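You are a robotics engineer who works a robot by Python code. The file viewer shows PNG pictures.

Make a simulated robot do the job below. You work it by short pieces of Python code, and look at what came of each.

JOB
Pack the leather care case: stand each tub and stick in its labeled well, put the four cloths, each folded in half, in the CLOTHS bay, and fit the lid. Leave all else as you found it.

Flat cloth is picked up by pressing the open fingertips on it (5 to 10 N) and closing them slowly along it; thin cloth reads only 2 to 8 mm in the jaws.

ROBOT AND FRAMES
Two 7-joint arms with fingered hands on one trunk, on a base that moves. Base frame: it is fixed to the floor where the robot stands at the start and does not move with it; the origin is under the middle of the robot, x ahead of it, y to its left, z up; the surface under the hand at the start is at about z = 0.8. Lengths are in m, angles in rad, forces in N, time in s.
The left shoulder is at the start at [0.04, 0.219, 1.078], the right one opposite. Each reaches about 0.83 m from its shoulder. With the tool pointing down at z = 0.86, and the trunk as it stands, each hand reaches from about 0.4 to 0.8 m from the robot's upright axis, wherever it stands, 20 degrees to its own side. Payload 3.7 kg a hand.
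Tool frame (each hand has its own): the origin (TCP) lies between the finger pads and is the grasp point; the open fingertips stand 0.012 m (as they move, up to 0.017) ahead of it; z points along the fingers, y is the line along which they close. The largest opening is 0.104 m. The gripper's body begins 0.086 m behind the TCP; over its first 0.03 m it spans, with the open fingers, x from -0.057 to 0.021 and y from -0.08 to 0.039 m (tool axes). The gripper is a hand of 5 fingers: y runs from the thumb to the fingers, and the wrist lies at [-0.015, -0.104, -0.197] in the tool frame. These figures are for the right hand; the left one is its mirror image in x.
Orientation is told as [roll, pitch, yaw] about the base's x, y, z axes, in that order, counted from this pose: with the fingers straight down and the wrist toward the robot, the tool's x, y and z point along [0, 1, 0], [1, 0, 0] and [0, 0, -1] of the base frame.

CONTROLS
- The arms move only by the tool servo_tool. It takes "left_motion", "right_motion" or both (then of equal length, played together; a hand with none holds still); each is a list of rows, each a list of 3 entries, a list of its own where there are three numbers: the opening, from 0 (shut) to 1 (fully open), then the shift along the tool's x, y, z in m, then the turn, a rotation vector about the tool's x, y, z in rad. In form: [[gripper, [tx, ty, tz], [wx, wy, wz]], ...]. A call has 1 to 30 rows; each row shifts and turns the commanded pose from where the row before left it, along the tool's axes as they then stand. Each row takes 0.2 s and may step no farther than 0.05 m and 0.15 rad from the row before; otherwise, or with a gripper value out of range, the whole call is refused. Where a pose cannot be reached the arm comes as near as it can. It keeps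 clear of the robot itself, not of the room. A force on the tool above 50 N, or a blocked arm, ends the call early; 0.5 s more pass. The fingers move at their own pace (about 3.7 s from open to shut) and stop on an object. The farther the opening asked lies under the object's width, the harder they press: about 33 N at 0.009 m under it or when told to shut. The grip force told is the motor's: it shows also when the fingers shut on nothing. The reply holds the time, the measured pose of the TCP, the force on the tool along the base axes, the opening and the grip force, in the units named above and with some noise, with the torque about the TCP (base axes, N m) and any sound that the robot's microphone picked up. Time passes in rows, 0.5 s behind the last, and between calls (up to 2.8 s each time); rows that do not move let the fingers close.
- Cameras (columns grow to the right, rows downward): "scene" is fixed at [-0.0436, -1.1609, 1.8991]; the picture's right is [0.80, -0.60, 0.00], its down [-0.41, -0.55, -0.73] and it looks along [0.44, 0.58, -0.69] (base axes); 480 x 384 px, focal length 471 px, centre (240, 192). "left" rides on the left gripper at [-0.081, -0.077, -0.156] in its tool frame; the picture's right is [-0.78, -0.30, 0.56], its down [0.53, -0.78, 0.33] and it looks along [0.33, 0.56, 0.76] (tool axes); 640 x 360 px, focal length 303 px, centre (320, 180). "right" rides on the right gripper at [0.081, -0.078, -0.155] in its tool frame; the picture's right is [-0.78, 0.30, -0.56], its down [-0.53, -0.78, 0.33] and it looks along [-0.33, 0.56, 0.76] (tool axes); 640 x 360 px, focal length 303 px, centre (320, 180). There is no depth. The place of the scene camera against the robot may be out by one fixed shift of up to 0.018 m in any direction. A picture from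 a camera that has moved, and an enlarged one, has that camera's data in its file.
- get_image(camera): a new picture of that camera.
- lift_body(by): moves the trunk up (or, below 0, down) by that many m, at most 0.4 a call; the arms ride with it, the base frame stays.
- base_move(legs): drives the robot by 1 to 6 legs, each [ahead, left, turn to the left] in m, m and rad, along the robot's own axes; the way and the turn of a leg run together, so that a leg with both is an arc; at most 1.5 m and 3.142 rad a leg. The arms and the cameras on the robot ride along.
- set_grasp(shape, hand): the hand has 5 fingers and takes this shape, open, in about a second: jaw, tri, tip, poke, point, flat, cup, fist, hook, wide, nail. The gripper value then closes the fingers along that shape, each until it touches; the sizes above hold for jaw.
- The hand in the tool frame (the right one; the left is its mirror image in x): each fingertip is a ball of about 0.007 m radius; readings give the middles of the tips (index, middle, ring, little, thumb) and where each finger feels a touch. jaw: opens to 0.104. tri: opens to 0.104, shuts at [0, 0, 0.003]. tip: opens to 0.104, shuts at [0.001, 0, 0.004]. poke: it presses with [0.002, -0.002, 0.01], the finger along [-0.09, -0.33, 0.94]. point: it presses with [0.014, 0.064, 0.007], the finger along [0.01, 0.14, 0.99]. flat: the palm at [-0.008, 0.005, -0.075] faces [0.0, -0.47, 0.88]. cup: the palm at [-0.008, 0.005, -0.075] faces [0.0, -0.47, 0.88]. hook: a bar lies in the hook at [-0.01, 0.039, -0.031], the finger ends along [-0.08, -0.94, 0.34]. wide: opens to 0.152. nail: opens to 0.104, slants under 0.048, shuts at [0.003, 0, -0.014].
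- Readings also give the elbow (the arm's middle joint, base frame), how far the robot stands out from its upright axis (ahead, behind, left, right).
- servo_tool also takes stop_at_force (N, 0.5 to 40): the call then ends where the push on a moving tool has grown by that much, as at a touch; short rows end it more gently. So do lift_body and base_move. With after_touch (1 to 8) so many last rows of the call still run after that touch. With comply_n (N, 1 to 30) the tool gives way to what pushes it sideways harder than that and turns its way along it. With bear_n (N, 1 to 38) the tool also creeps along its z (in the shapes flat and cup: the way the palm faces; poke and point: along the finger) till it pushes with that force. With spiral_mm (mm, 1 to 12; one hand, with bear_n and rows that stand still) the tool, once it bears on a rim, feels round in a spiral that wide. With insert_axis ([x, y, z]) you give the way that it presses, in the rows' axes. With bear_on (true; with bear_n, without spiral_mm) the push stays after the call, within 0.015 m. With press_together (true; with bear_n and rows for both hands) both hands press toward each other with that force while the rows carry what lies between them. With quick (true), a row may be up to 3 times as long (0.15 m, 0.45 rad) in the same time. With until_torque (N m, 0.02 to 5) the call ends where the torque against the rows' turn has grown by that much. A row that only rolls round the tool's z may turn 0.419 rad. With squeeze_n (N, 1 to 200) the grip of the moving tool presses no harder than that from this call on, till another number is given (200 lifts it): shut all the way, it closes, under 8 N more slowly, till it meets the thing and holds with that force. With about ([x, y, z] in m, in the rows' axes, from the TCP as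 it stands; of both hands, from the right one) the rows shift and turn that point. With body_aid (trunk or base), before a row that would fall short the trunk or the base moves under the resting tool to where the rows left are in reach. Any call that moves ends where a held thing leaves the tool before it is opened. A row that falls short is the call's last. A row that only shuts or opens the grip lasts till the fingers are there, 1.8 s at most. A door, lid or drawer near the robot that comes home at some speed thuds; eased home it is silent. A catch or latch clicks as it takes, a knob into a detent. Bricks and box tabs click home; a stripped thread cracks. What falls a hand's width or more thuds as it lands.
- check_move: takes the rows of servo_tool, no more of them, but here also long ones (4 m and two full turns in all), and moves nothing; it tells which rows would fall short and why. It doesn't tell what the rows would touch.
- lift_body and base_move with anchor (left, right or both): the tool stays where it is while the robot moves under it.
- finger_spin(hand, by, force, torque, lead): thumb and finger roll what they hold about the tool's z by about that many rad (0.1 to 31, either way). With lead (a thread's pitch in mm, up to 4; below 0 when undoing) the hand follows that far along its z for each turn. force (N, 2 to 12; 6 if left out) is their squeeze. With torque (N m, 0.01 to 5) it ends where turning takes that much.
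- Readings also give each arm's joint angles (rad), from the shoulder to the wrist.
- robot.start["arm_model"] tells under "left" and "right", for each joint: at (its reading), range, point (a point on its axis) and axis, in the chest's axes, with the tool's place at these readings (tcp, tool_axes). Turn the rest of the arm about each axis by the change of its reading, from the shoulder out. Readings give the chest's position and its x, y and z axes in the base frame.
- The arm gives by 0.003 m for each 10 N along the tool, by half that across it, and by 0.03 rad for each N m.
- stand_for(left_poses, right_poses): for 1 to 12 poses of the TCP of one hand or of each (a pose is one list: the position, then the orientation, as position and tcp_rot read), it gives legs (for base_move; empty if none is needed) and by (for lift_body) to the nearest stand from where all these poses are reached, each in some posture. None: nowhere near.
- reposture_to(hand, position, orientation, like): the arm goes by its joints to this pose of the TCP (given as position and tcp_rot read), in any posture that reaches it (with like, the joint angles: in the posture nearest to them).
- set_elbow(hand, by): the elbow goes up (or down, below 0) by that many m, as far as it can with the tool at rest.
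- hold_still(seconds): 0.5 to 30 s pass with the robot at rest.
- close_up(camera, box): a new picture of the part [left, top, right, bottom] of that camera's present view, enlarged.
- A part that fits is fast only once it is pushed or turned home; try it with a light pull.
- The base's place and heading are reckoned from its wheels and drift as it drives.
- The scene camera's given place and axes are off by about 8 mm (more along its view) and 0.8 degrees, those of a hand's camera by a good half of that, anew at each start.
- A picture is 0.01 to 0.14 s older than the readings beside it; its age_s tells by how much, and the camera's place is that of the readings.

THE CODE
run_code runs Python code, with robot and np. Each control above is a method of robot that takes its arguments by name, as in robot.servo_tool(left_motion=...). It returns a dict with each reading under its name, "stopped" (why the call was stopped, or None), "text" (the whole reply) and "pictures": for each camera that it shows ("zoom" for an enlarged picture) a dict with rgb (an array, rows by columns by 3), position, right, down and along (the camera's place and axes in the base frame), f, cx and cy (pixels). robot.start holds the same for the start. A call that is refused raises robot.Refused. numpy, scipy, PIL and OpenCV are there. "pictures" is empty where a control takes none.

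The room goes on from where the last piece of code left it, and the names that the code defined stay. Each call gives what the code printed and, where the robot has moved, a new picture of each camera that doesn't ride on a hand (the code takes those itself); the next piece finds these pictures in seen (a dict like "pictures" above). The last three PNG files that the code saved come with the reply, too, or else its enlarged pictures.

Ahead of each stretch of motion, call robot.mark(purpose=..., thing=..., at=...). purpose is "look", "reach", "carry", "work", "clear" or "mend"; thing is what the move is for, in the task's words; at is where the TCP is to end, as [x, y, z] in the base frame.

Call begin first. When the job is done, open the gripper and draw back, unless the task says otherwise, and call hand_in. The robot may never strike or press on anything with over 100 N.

Request:
begin()

```text
The code runs in /workdir/runs/start0.
clock: 0.0
left_position: [0.5107, 0.161, 0.994]
left_tcp_rot: [0.004, 0.002, -0.007]
left_force: [0.0, 0.0, 0.0]
left_torque: [0.0, 0.0, 0.0]
left_width: 0.1037
left_finger_force: 0.1
left_shape: jaw
left_fingertips: [[-0.006, 0.0577, 0.0027], [0.0114, 0.0586, 0.0034], [0.0274, 0.0611, -0.0001], [0.0425, 0.0569, -0.019], [-0.0001, -0.0584, 0.0023]]
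left_joint angles: [1.48, 0.717, -1.059, 1.915, 1.059, -1.717, 1.009]
left_elbow: [0.29, 0.4148, 1.0651]
right_position: [0.5004, -0.2673, 1.0354]
right_tcp_rot: [0.003, 0.001, 0.007]
right_force: [0.0, 0.0, 0.0]
right_torque: [0.0, 0.0, 0.0]
right_width: 0.1037
right_finger_force: 0.2
right_shape: jaw
right_fingertips: [[0.0054, 0.0584, 0.0035], [-0.0105, 0.0589, 0.0036], [-0.0283, 0.0586, 0.0], [-0.0435, 0.0573, -0.0188], [0.0002, -0.0588, 0.0024]]
right_joint angles: [1.398, 0.915, -0.787, 1.881, -1.991, 1.772, -2.414]
right_elbow: [0.2441, -0.462, 1.056]
trunk travel left (down, up): [-0.315, 0.157]
robot x, y, heading: [-0.0007, -0.003, 0.0]
stands out: [0.59, 0.39, 0.49, 0.54]
chest position: [0.002, -0.0006, 1.0772]
chest axes: [[1.0, 0.0, -0.002], [0.0, 1.0, 0.0004], [0.002, -0.0004, 1.0]]
at 0 s; pictures: scene
```

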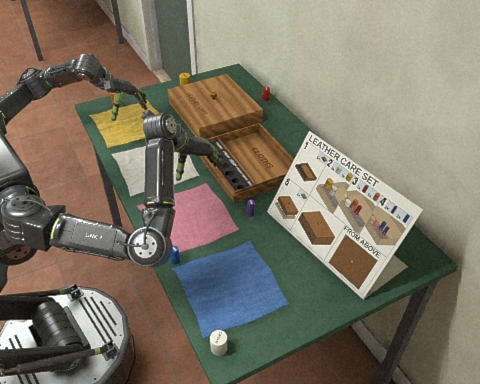

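```python
import numpy as np
from PIL import Image
print(robot.start.keys())
def save(p,name,scale=1):
    im=Image.fromarray(p['rgb'].astype(np.uint8))
    if scale!=1: im=im.resize((int(im.width*scale),int(im.height*scale)),Image.LANCZOS)
    im.save(name)
r=robot.close_up(camera='scene',box=[260,120,430,300]); print(r['text']); z1=r['pictures']['zoom']; save(z1,'z1.png'); print(z1['rgb'].shape)
r=robot.get_image(camera='left'); pl=r['pictures']['left']; save(pl,'l.png',2)
r=robot.get_image(camera='right'); pr=r['pictures']['right']; save(pr,'r.png',2)
print({k:v for k,v in pl.items() if k!='rgb'})
print(robot.start['arm_model'])
```

```text
dict_keys(['stopped', 'text', 'clock', 'left_position', 'left_tcp_rot', 'left_force', 'left_torque', 'left_width', 'left_finger_force', 'left_shape', 'left_fingertips', 'left_joint angles', 'left_elbow', 'right_position', 'right_tcp_rot', 'right_force', 'right_torque', 'right_width', 'right_finger_force', 'right_shape', 'right_fingertips', 'right_joint angles', 'right_elbow', 'trunk travel left (down, up)', 'robot x, y, heading', 'stands out', 'chest position', 'chest axes', 'pictures', 'arm_model'])
2.13 times; it has an f, cx and cy of its own
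(384, 480, 3)
{'position': array([0.4331, 0.08  , 1.1507]), 'right': array([-0.303 , -0.7724, -0.5583]), 'down': array([-0.7739,  0.5412, -0.3287]), 'along': array([ 0.5561,  0.3325, -0.7618]), 'f': 303.0, 'cx': 320.0, 'cy': 180.0, 'age_s': 0.045}
{'left': {'at': [1.47952, 0.71733, -1.05994, 1.91375, 1.05994, -1.7181, 1.00845], 'range': [[-1.15192, 2.96706], [-0.40143, 2.56563], [-2.56563, 2.56563], [0.03491, 2.51327], [-2.86234, 2.86234], [-2.00713, 2.00713], [-3.00197, 3.00197]], 'point': [[0.0379, 0.1511, 0.0006], [0.0379, 0.2196, 0.0006], [0.1093, 0.2822, -0.0059], [0.2883, 0.415, -0.0121], [0.3371, 0.3442, 0.0301], [0.4022, 0.177, 0.1164], [0.4353, 0.1769, 0.0725]], 'axis': [[0.0, -1.0, 0.0004], [0.0893, 0.0004, 0.996], [-0.7505, -0.6574, 0.0676], [0.2422, -0.3688, -0.8974], [-0.3266, 0.8399, -0.4334], [-0.6785, -0.5276, -0.5112], [-0.6029, 0.0024, 0.7978]], 'slides': [False, False, False, False, False, False, False], 'tcp': [0.5068, 0.1617, -0.0807], 'tool_axes': [[0.0067, 1.0, 0.002], [1.0, -0.0067, 0.0014], [0.0014, 0.002, -1.0]]}, 'right': {'at': [1.39714, 0.9149, -0.78749, 1.88181, -1.99072, 1.77186, -2.41327], 'range': [[-1.15192, 2.96706], [-0.40143, 2.56563], [-2.56563, 2.56563], [0.03491, 2.51327], [-2.86234, 2.86234], [-2.00713, 2.00713], [-3.00197, 3.00197]], 'point': [[0.0379, -0.1501, 0.0007], [0.0379, -0.2187, 0.0008], [0.0951, -0.2941, -0.0091], [0.242, -0.4614, -0.0202], [0.3004, -0.4126, 0.0379], [0.3915, -0.2823, 0.1578], [0.4248, -0.282, 0.114]], 'axis': [[0.0, -1.0, 0.0004], [-0.1708, -0.0004, -0.9853], [0.6009, -0.7926, -0.1038], [-0.43, -0.43, 0.7939], [0.4577, 0.6542, 0.6022], [-0.5353, 0.7435, -0.4008], [0.6042, 0.0055, -0.7968]], 'slides': [False, False, False, False, False, False, False], 'tcp': [0.4965, -0.2663, -0.0391], 'tool_axes': [[-0.0066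, 1.0, 0.0018], [1.0, 0.0066, 0.003], [0.003, 0.0018, -1.0]]}}
at 0 s; pictures: z1.png, l.png, r.png
```

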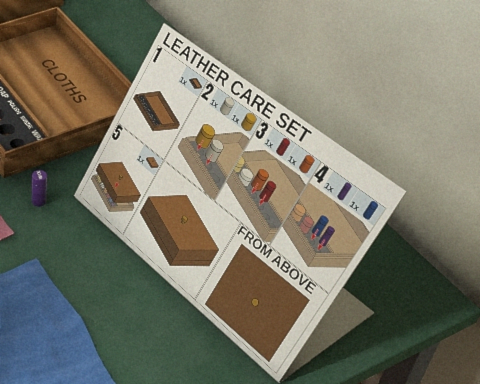

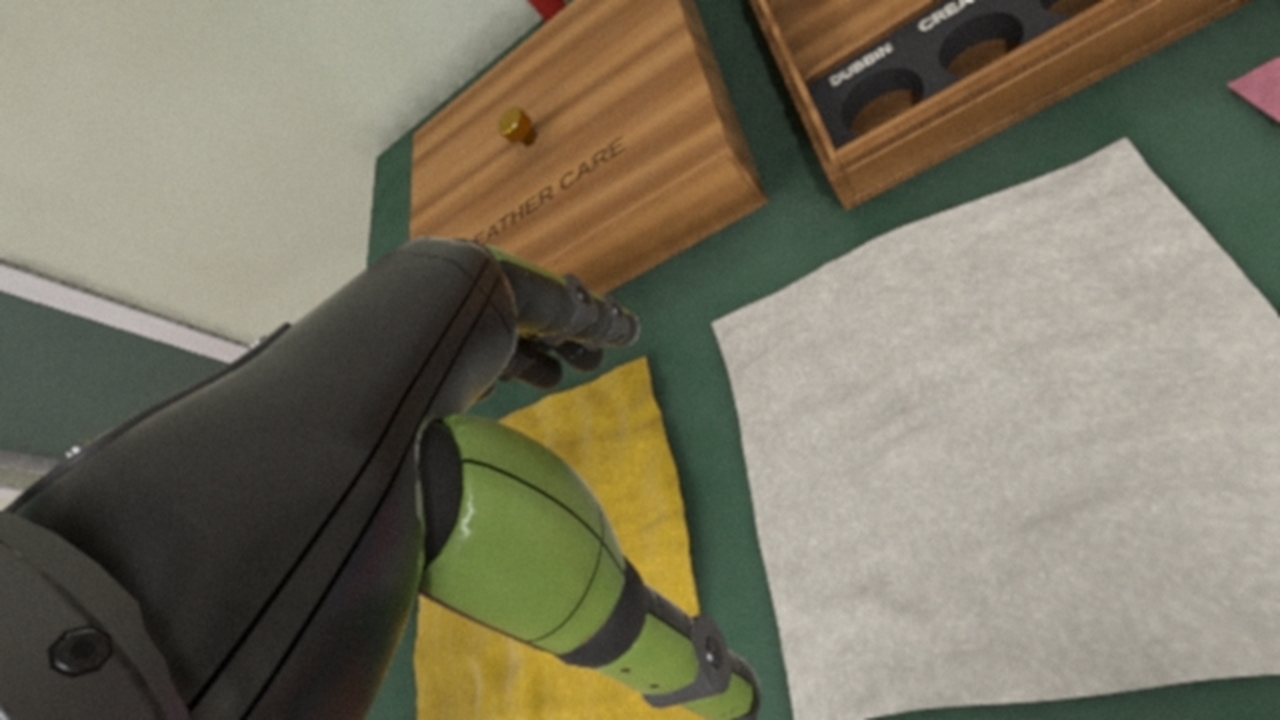

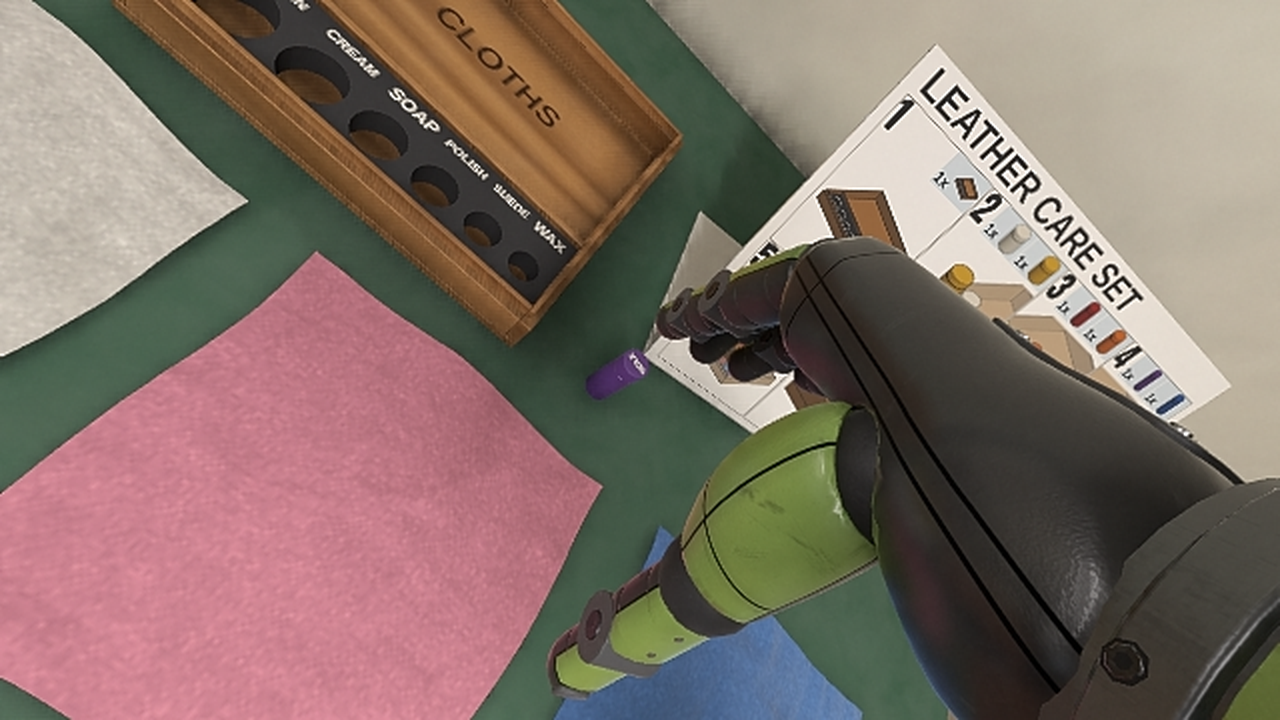

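```python
def cu(cam,box,name,scale=2):
    r=robot.close_up(camera=cam,box=box); z=r['pictures']['zoom']; save(z,name,scale); return z
zA=cu('scene',[305,145,385,209],'a.png')
zB=cu('scene',[335,175,415,255],'b.png')
zC=cu('scene',[60,50,290,234],'c.png',2.5)
```

```text
at 0 s; pictures: a.png, b.png, c.png
```

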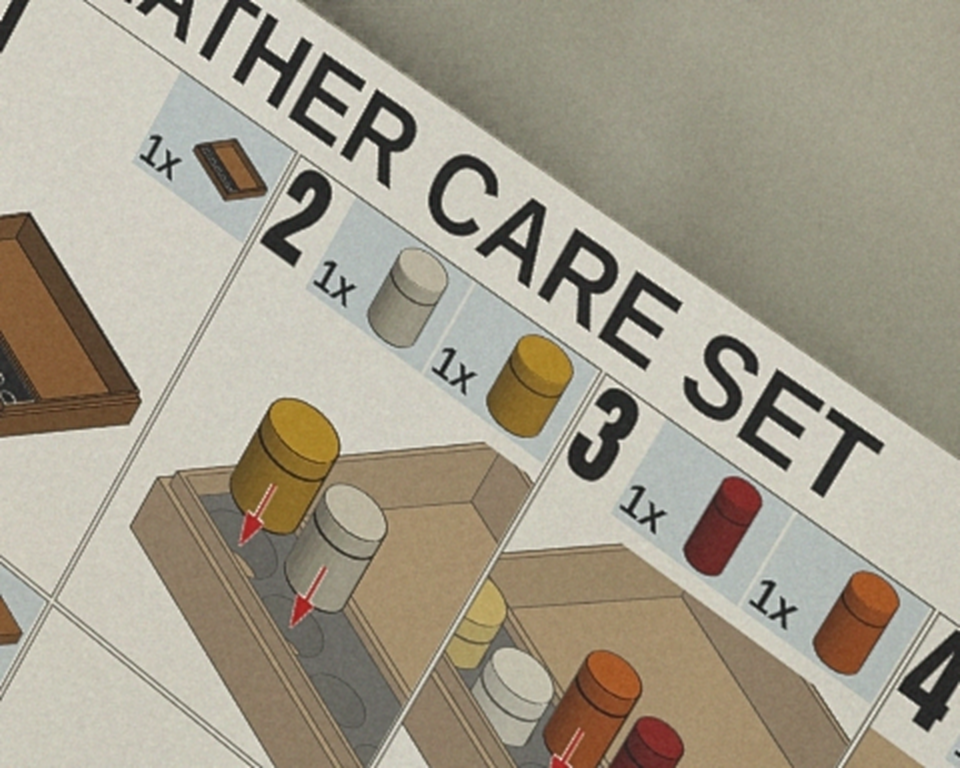

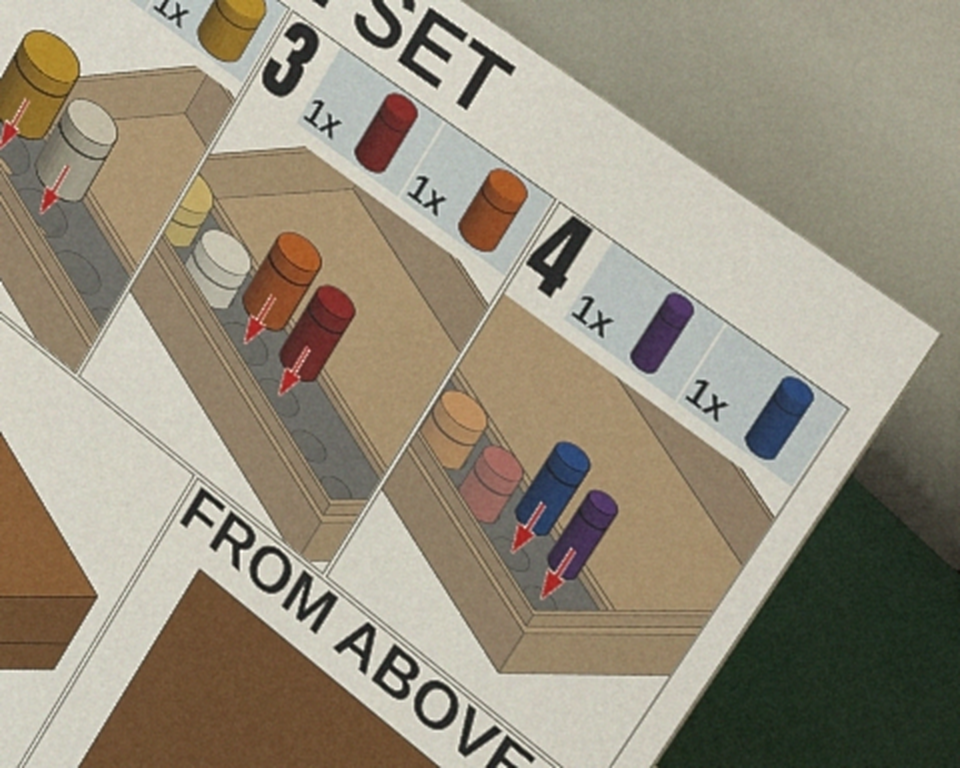

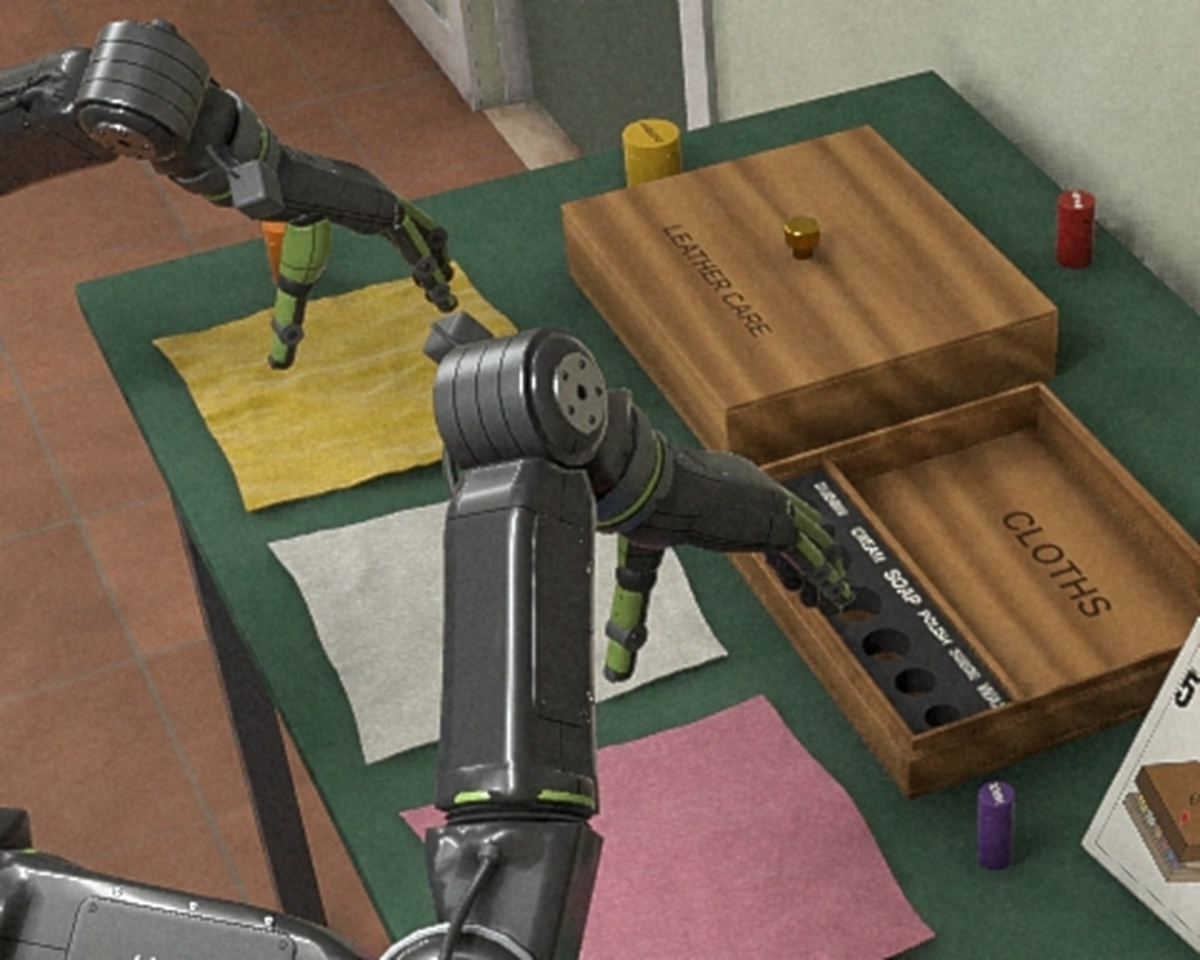

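```python
zD=cu('scene',[150,220,310,370],'a.png',2.5)
zE=cu('scene',[260,165,360,270],'b.png',2.5)
zF=cu('scene',[190,105,310,205],'c.png',2.5)
for z in (zC,zD,zF): print({k:v for k,v in z.items() if k!='rgb'})
```

```text
{'position': array([-0.0436, -1.1609,  1.8991]), 'right': array([ 0.7985, -0.6019,  0.    ]), 'down': array([-0.4133, -0.5483, -0.7271]), 'along': array([ 0.4376,  0.5806, -0.6866]), 'f': 983.3, 'cx': 375.7, 'cy': 296.3, 'age_s': 0.059}
{'position': array([-0.0436, -1.1609,  1.8991]), 'right': array([ 0.7985, -0.6019,  0.    ]), 'down': array([-0.4133, -0.5483, -0.7271]), 'along': array([ 0.4376,  0.5806, -0.6866]), 'f': 1206.2, 'cx': 265.6, 'cy': -71.7, 'age_s': 0.059}
{'position': array([-0.0436, -1.1609,  1.8991]), 'right': array([ 0.7985, -0.6019,  0.    ]), 'down': array([-0.4133, -0.5483, -0.7271]), 'along': array([ 0.4376,  0.5806, -0.6866]), 'f': 1809.3, 'cx': 201.6, 'cy': 334.1, 'age_s': 0.059}
at 0 s; pictures: a.png, b.png, c.png
```

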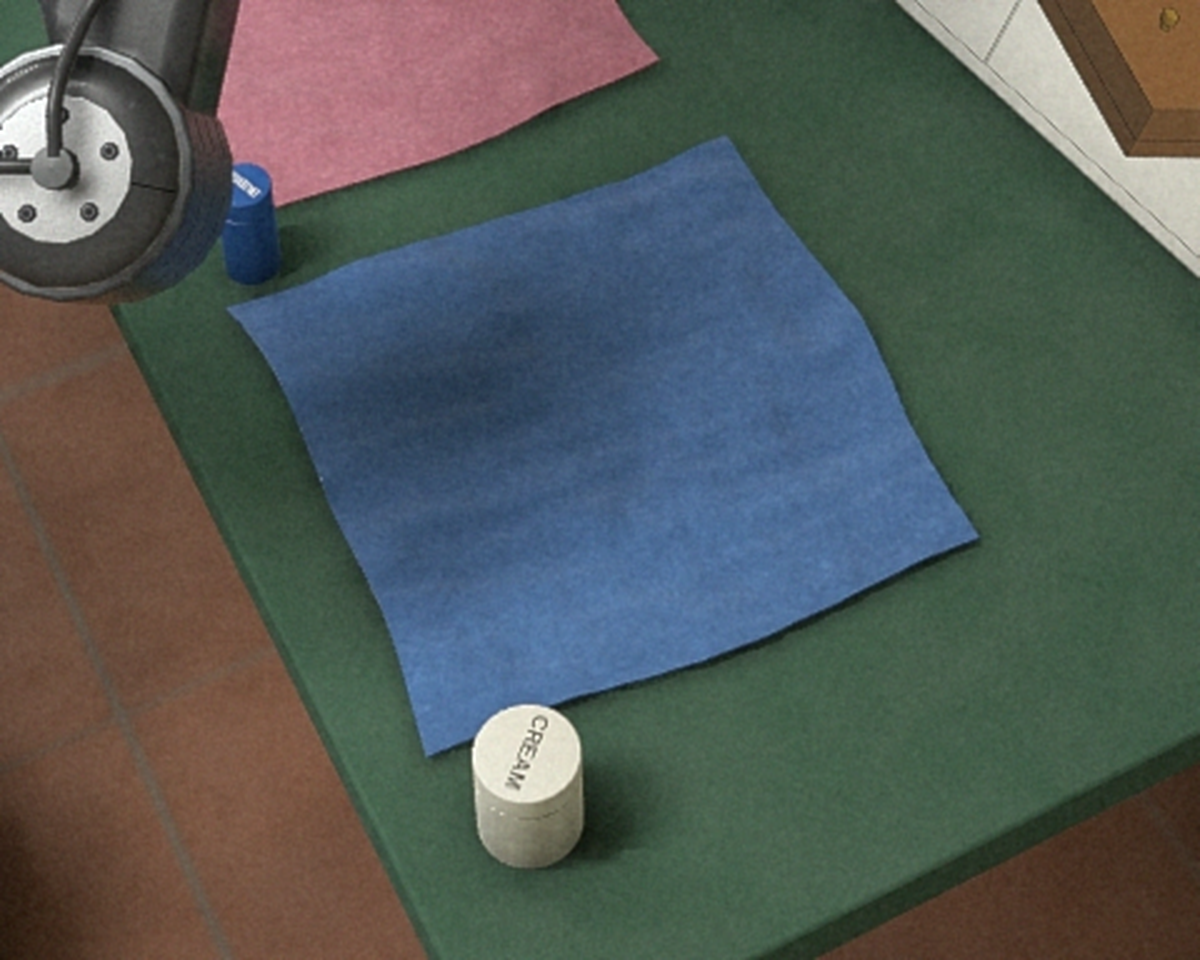

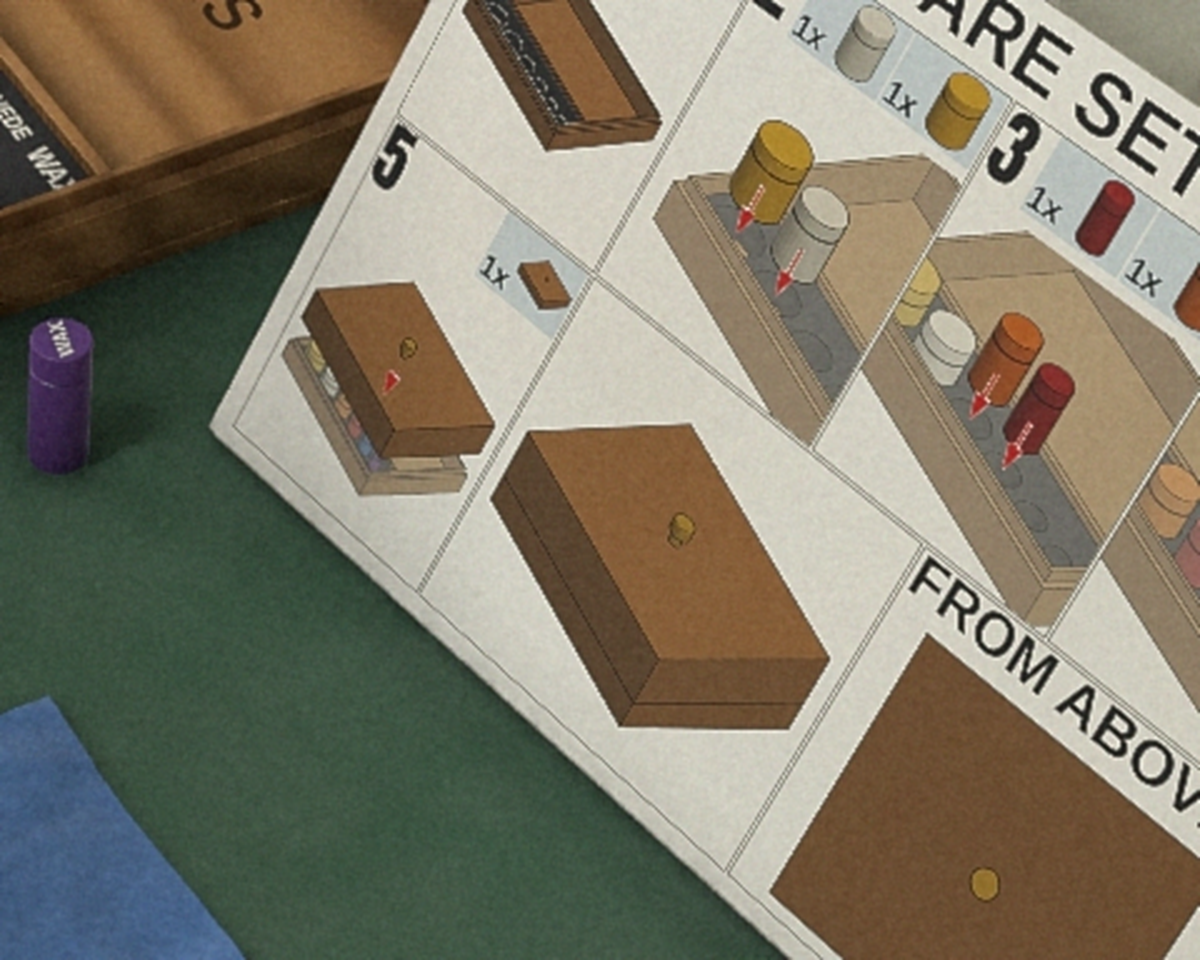

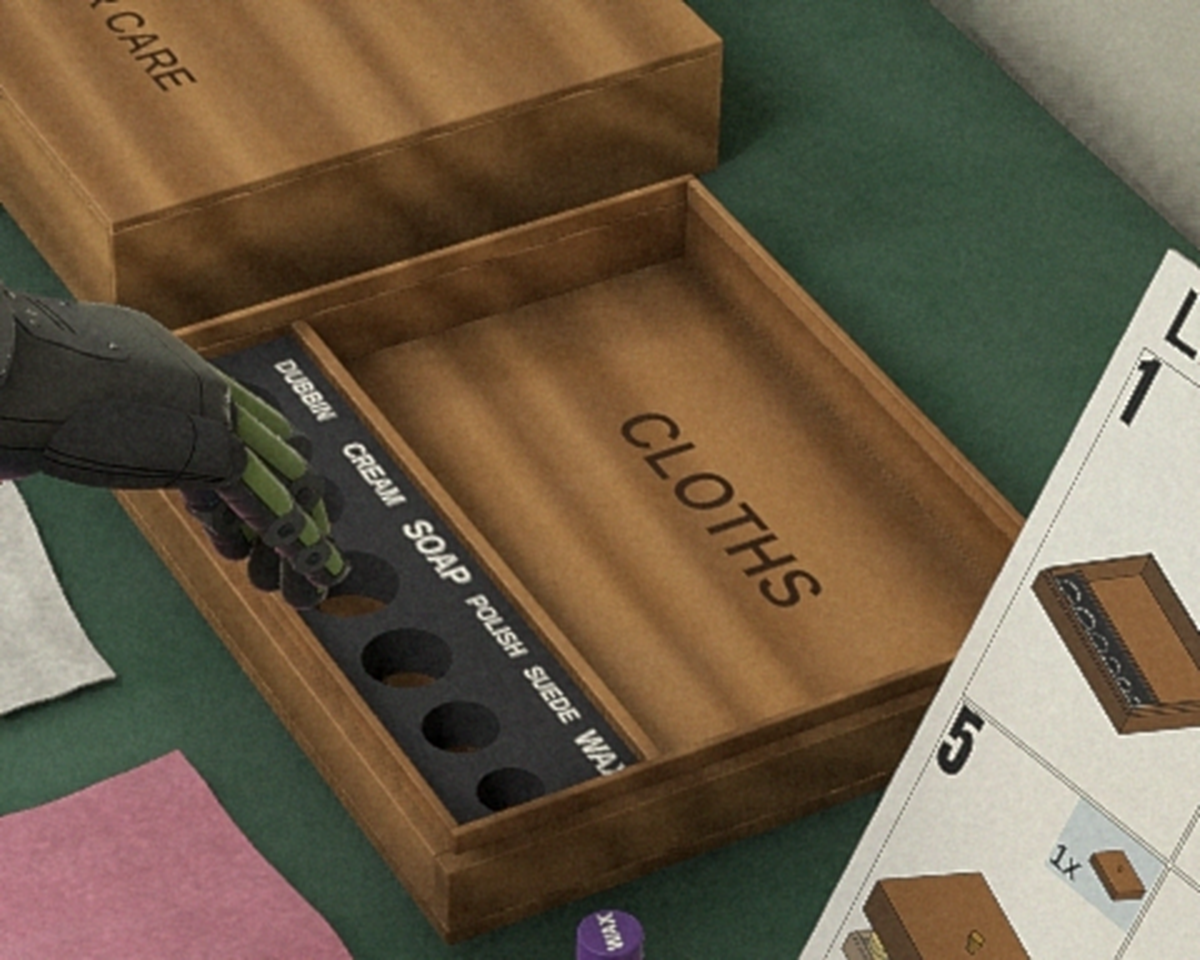

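```python
def ray(p,u,v,s=1):
    u=(u+0.5)/s-0.5 if s!=1 else u; v=(v+0.5)/s-0.5 if s!=1 else v
    d=np.array(p['along'])+np.array(p['right'])*(u-p['cx']+0.5)/p['f']+np.array(p['down'])*(v-p['cy']+0.5)/p['f']
    return np.array(p['position'],float), d/np.linalg.norm(d)
def onz(p,u,v,z,s=1):
    o,d=ray(p,u,v,s); return o+d*(z-o[2])/d[2]
def tri(*rays):
    A=np.zeros((3,3));b=np.zeros(3)
    for o,d in rays:
        M=np.eye(3)-np.outer(d,d);A+=M;b+=M@o
    x=np.linalg.solve(A,b)
    return x,[float(np.linalg.norm((np.eye(3)-np.outer(d,d))@(x-o))) for o,d in rays]
def proj(p,X,s=1):
    d=np.array(X)-np.array(p['position']); z=d@np.array(p['along'])
    return np.array([p['cx']+p['f']*(d@np.array(p['right']))/z,p['cy']+p['f']*(d@np.array(p['down']))/z])*s
np.set_printoptions(precision=4,suppress=True,linewidth=160)
print('pink far-left',tri(ray(zC,762,696,2.5),ray(pr,317,252,2)))
print('pink far-right',tri(ray(zC,933,936,2.5),ray(pr,602,487,2)))
print('white far-right',tri(ray(zC,727,655,2.5),ray(pr,248,202,2),ray(pl,1126,138,2)))
print('white far-right LR',tri(ray(pr,248,202,2),ray(pl,1126,138,2)))
print('case near right bottom',tri(ray(zF,447,942,2.5),ray(pr,513,346,2)))
print('blue far left',tri(ray(zD,727,137,2.5),ray(pr,661,527,2)))
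print('yellow far right',tri(ray(pl,646,357,2),ray(zC,530,350,2.5)))
print('knob',tri(ray(pl,514,122,2),ray(zC,801,226,2.5)))
print('wax top',tri(ray(pr,637,363,2),ray(zC,996,794,2.5)))
print('lid near right top',tri(ray(pl,731,148,2),ray(zC,728,409,2.5)))
print('case nr top',tri(ray(pr,523,318,2),ray(zF,457,832,2.5)))
Z=0.8
for n,p,u,v in [('yel nl',zC,153,341),('yel nr',zC,248,511),('yel fl',zC,455,262),('wh nl',zC,269,543),('wh nr',zC,366,764),('wh fr',zC,727,655),('pink nl',zC,401,814),('pink fl',zC,762,696),('pink fr',zC,933,936),
  ('blue nl',zD,228,308),('blue nr',zD,427,756),('blue fr',zD,980,539),('blue fl',zD,727,137),('cream base',zD,530,825),('suede base',zD,252,265),('wax base',zC,994,856),('polish base',zC,1074,257),('table nl',zC,77,287),('table fl',zC,932,71)]:
    print(n,onz(p,u,v,Z,2.5))
print('wh fl',onz(pl,713,322,Z,2),'yel fr',onz(pl,646,357,Z,2))
```

```text
pink far-left (array([ 0.6132, -0.1151,  0.7955]), [0.018821516687957732, 0.018821516687957757])
pink far-right (array([ 0.5735, -0.3599,  0.7972]), [0.018497593500130135, 0.01849759350013007])
white far-right (array([ 0.6156, -0.072 ,  0.8045]), [0.02172348706525642, 0.015856679361387592, 0.005956111285332299])
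white far-right LR (array([ 0.6238, -0.0718,  0.8122]), [0.0049750794018821, 0.004975079401881852])
case near right bottom (array([ 0.6317, -0.2538,  0.7985]), [0.018871122479919893, 0.01887112247991981])
blue far left (array([ 0.5711, -0.4192,  0.7957]), [0.017965312640807207, 0.01796531264080715])
yellow far right (array([0.6082, 0.1831, 0.902 ]), [0.004320585103942914, 0.004320585103942879])
knob (array([0.8562, 0.2065, 0.9052]), [0.0076663151694426005, 0.007666315169442391])
wax top (array([ 0.6429, -0.3269,  0.8543]), [0.018178824966102663, 0.018178824966102833])
lid near right top (array([0.7145, 0.0875, 0.8697]), [0.012823782268011043, 0.012823782268011046])
case nr top (array([ 0.6382, -0.2447,  0.8362]), [0.013763399835772634, 0.013763399835772294])
yel nl [0.4387 0.5057 0.8   ]
yel nr [0.4036 0.2616 0.8   ]
yel fl [0.684  0.4636 0.8   ]
wh nl [0.3994 0.2187 0.8   ]
wh nr [ 0.3487 -0.0271  0.8   ]
wh fr [ 0.5931 -0.0783  0.8   ]
pink nl [ 0.3451 -0.0813  0.8   ]
pink fl [ 0.589  -0.1267  0.8   ]
pink fr [ 0.5511 -0.3661  0.8   ]
blue nl [ 0.3055 -0.3698  0.8   ]
blue nr [ 0.2537 -0.6095  0.8   ]
blue fr [ 0.4969 -0.6666  0.8   ]
blue fl [ 0.5485 -0.4257  0.8   ]
cream base [ 0.2694 -0.6585  0.8   ]
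suede base [ 0.327  -0.3553  0.8   ]
wax base [ 0.6213 -0.3356  0.8   ]
polish base [1.0941 0.1638 0.8   ]
table nl [0.4216 0.6148 0.8   ]
table fl [1.1888 0.4845 0.8   ]
wh fl [0.6789 0.169  0.8   ] yel fr [0.6875 0.2273 0.8   ]
at 0 s; pictures: none, as the robot has not moved
```

```python
import cv2
def mosaic(cam,n):
    W,H=(480,384) if cam=='scene' else (640,360)
    out=np.zeros((H*n,W*n,3),np.uint8)
    for i in range(n):
        for j in range(n):
            z=robot.close_up(camera=cam,box=[W*j/n,H*i/n,W*(j+1)/n,H*(i+1)/n])['pictures']['zoom']
            out[i*H:(i+1)*H,j*W:(j+1)*W]=z['rgb']
            if i==0 and j==0: p=dict(z)
    p['rgb']=out
    return p
import time
t=time.time()
S0=mosaic('scene',4); print(time.time()-t,{k:v for k,v in S0.items() if k!='rgb'})
L0=mosaic('left',2); R0=mosaic('right',2)
print(time.time()-t,{k:v for k,v in R0.items() if k!='rgb'})
save(L0,'a.png');save(R0,'b.png');save(S0,'c.png')
```

```text
3.335963010787964 {'position': array([-0.0436, -1.1609,  1.8991]), 'right': array([ 0.7985, -0.6019,  0.    ]), 'down': array([-0.4133, -0.5483, -0.7271]), 'along': array([ 0.4376,  0.5806, -0.6866]), 'f': 1884.7, 'cx': 960.0, 'cy': 768.0, 'age_s': 0.059}
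5.198245286941528 {'position': array([ 0.4226, -0.1858,  1.1917]), 'right': array([ 0.3014, -0.7758,  0.5544]), 'down': array([-0.7738, -0.5387, -0.3333]), 'along': array([ 0.5573, -0.3286, -0.7626]), 'f': 606.0, 'cx': 640.0, 'cy': 360.0, 'age_s': 0.032}
at 0 s; pictures: a.png, b.png, c.png
```

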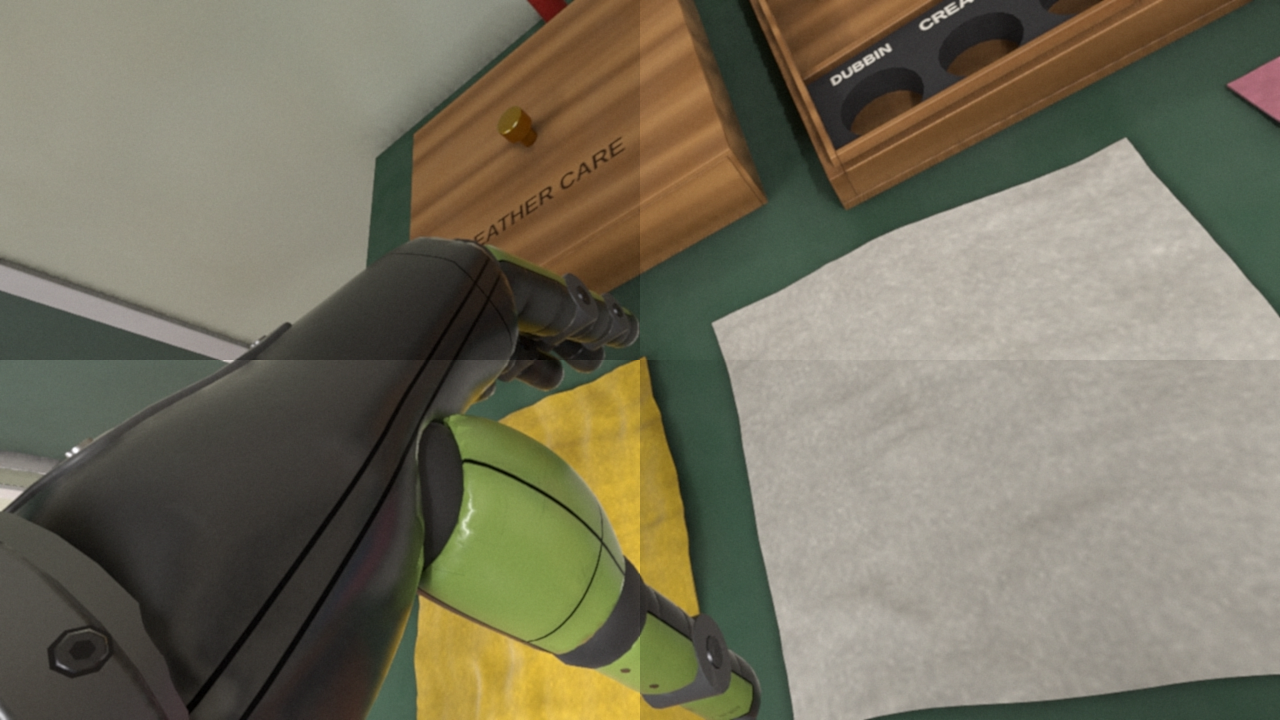

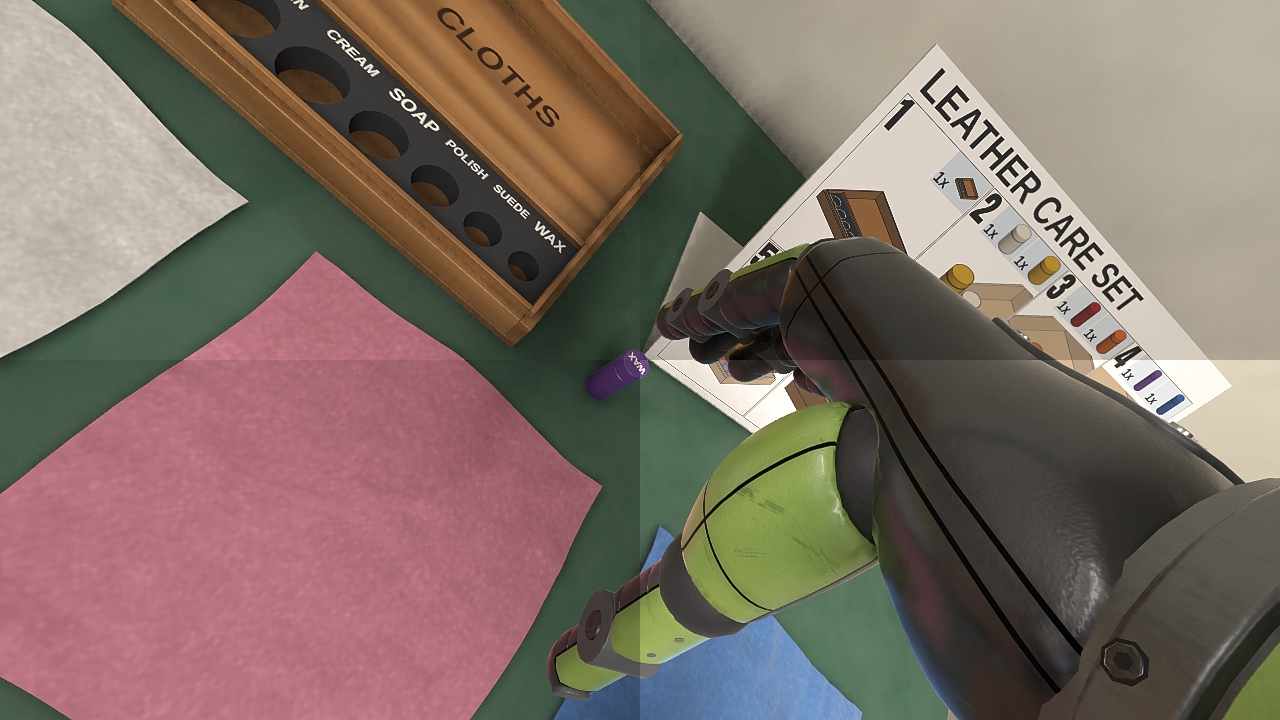

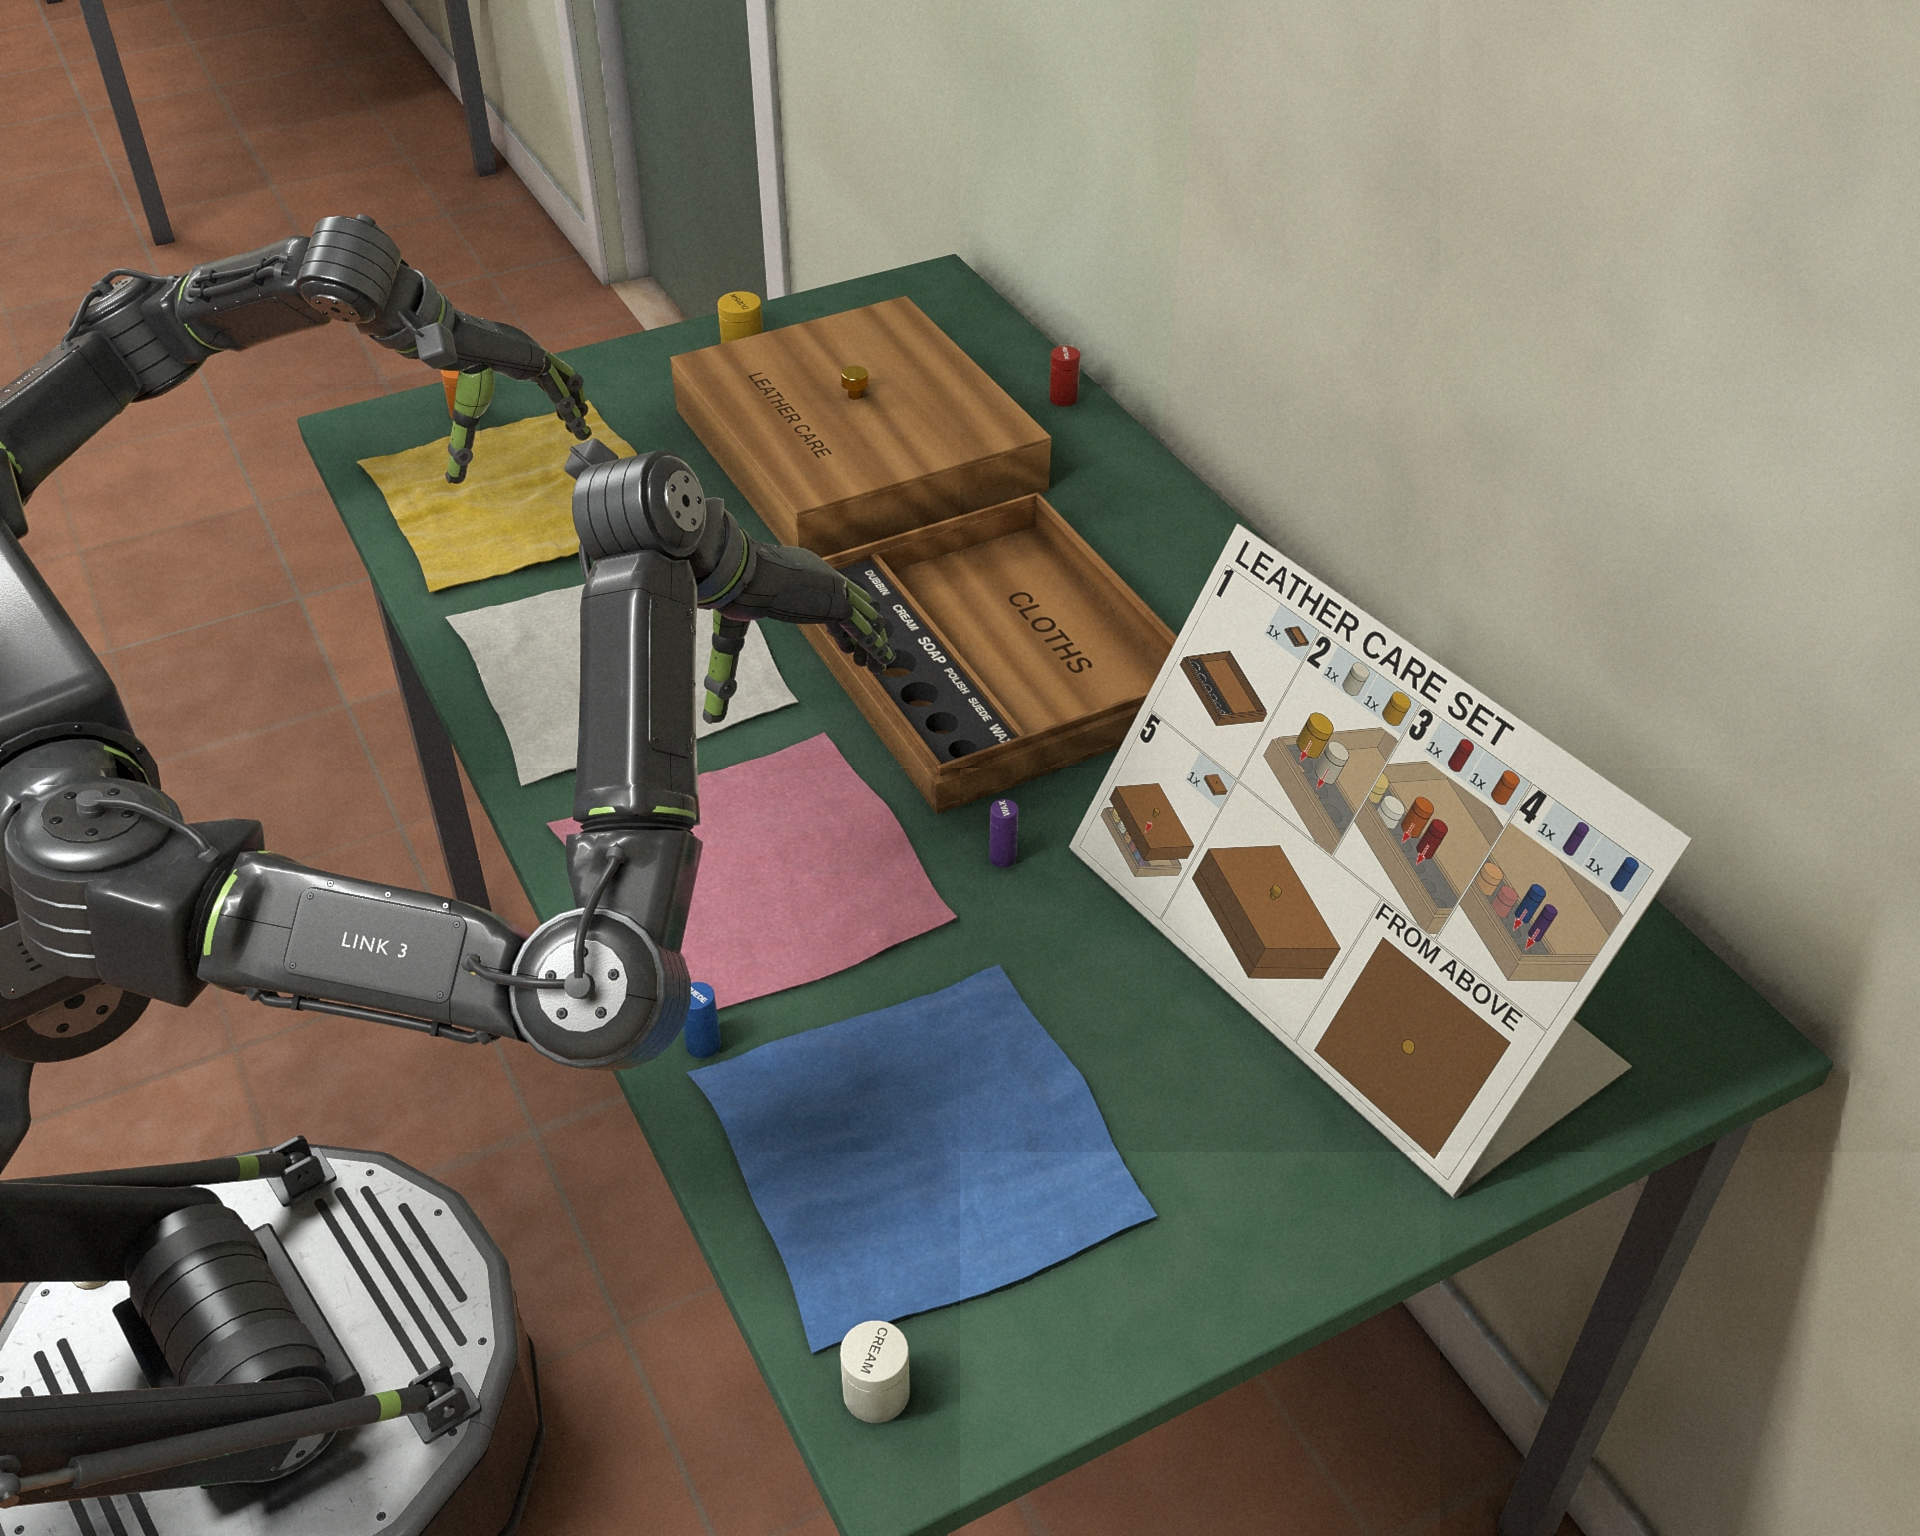

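```python
from scipy.spatial.transform import Rotation as Rot
from PIL import ImageDraw
R_0=np.array([[0,1,0],[1,0,0],[0,0,-1]],float).T
def rpy2R(r): return Rot.from_euler('xyz',r).as_matrix()@R_0
def R2rpy(R): return Rot.from_matrix(R@R_0.T).as_euler('xyz')
def ray(p,u,v,s=1):
    u=u/s; v=v/s
    d=np.array(p['along'])+np.array(p['right'])*(u-p['cx'])/p['f']+np.array(p['down'])*(v-p['cy'])/p['f']
    return np.array(p['position'],float), d/np.linalg.norm(d)
def crop(p,box,s,marks=(),grid=0):
    im=Image.fromarray(p['rgb']).crop(box); im=im.resize((int(im.width*s),int(im.height*s)),Image.BICUBIC); d=ImageDraw.Draw(im)
    if grid:
        for u in range((box[0]//grid+1)*grid,box[2],grid):
            d.line([((u-box[0])*s,0),((u-box[0])*s,8)],fill=(255,255,0)); d.text(((u-box[0])*s+2,8),str(u),fill=(255,255,0))
        for v in range((box[1]//grid+1)*grid,box[3],grid):
            d.line([(0,(v-box[1])*s),(8,(v-box[1])*s)],fill=(255,255,0)); d.text((10,(v-box[1])*s-4),str(v),fill=(255,255,0))
    for m in marks:
        x=(m[0]-box[0])*s;y=(m[1]-box[1])*s
        if len(m)>2: d.ellipse([x-m[2]*s,y-m[2]*s,x+m[2]*s,y+m[2]*s],outline=(255,0,255))
        d.line([(x-5,y),(x+5,y)],fill=(255,0,0)); d.line([(x,y-5),(x,y+5)],fill=(255,0,0))
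    return im
def sheet(ims,name,cols=3):
    w=max(i.width for i in ims);h=max(i.height for i in ims);rows=(len(ims)+cols-1)//cols
    o=Image.new('RGB',(w*cols,h*rows))
    for k,i in enumerate(ims): o.paste(i,((k%cols)*w,(k//cols)*h))
    o.save(name)
st=robot.start
def tipsW(r,h):
    return np.array(r[h+'_position'])+np.array(r[h+'_fingertips'])@rpy2R(r[h+'_tcp_rot']).T
def ballmarks(p,T,rad=0.007):
    return [tuple(proj(p,x))+(rad*p['f']/((x-p['position'])@p['along']),) for x in T]
TR=tipsW(st,'right');TL=tipsW(st,'left')
sheet([crop(S0,(680,600,920,760),3,ballmarks(S0,TR),20),crop(S0,(410,360,650,520),3,ballmarks(S0,TL),20),
       crop(R0,(600,260,840,420),3,ballmarks(R0,TR),20),crop(R0,(500,560,740,720),3,ballmarks(R0,TR),20),
       crop(L0,(440,260,680,420),3,ballmarks(L0,TL),20),crop(L0,(600,560,840,720),3,ballmarks(L0,TL),20)],'a.png',2)
print(ballmarks(S0,TR),ballmarks(S0,TL))
```

```text
[(np.float64(877.6142571121605), np.float64(615.8124073661851), np.float64(9.551471127229508)), (np.float64(890.8918448211243), np.float64(626.6002403521651), np.float64(9.613133866059504)), (np.float64(904.9111337589758), np.float64(635.3259849014469), np.float64(9.704011558014264)), (np.float64(915.6218281342582), np.float64(626.3784612163724), np.float64(9.865501301376977)), (np.float64(746.3096683778065), np.float64(681.7261968115445), np.float64(9.95201287104328))] [(np.float64(614.7556310017676), np.float64(410.3556990369001), np.float64(7.971712173995295)), (np.float64(606.107624824082), np.float64(401.96523950312337), np.float64(7.9191682773217655)), (np.float64(599.3265726435727), np.float64(389.7188206173415), np.float64(7.88144654100911)), (np.float64(584.1173571612223), np.float64(365.3273448560529), np.float64(7.910079707428563)), (np.float64(491.21237635756796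), np.float64(451.18374224048046), np.float64(8.206454034501895))]
at 0 s; pictures: a.png
```

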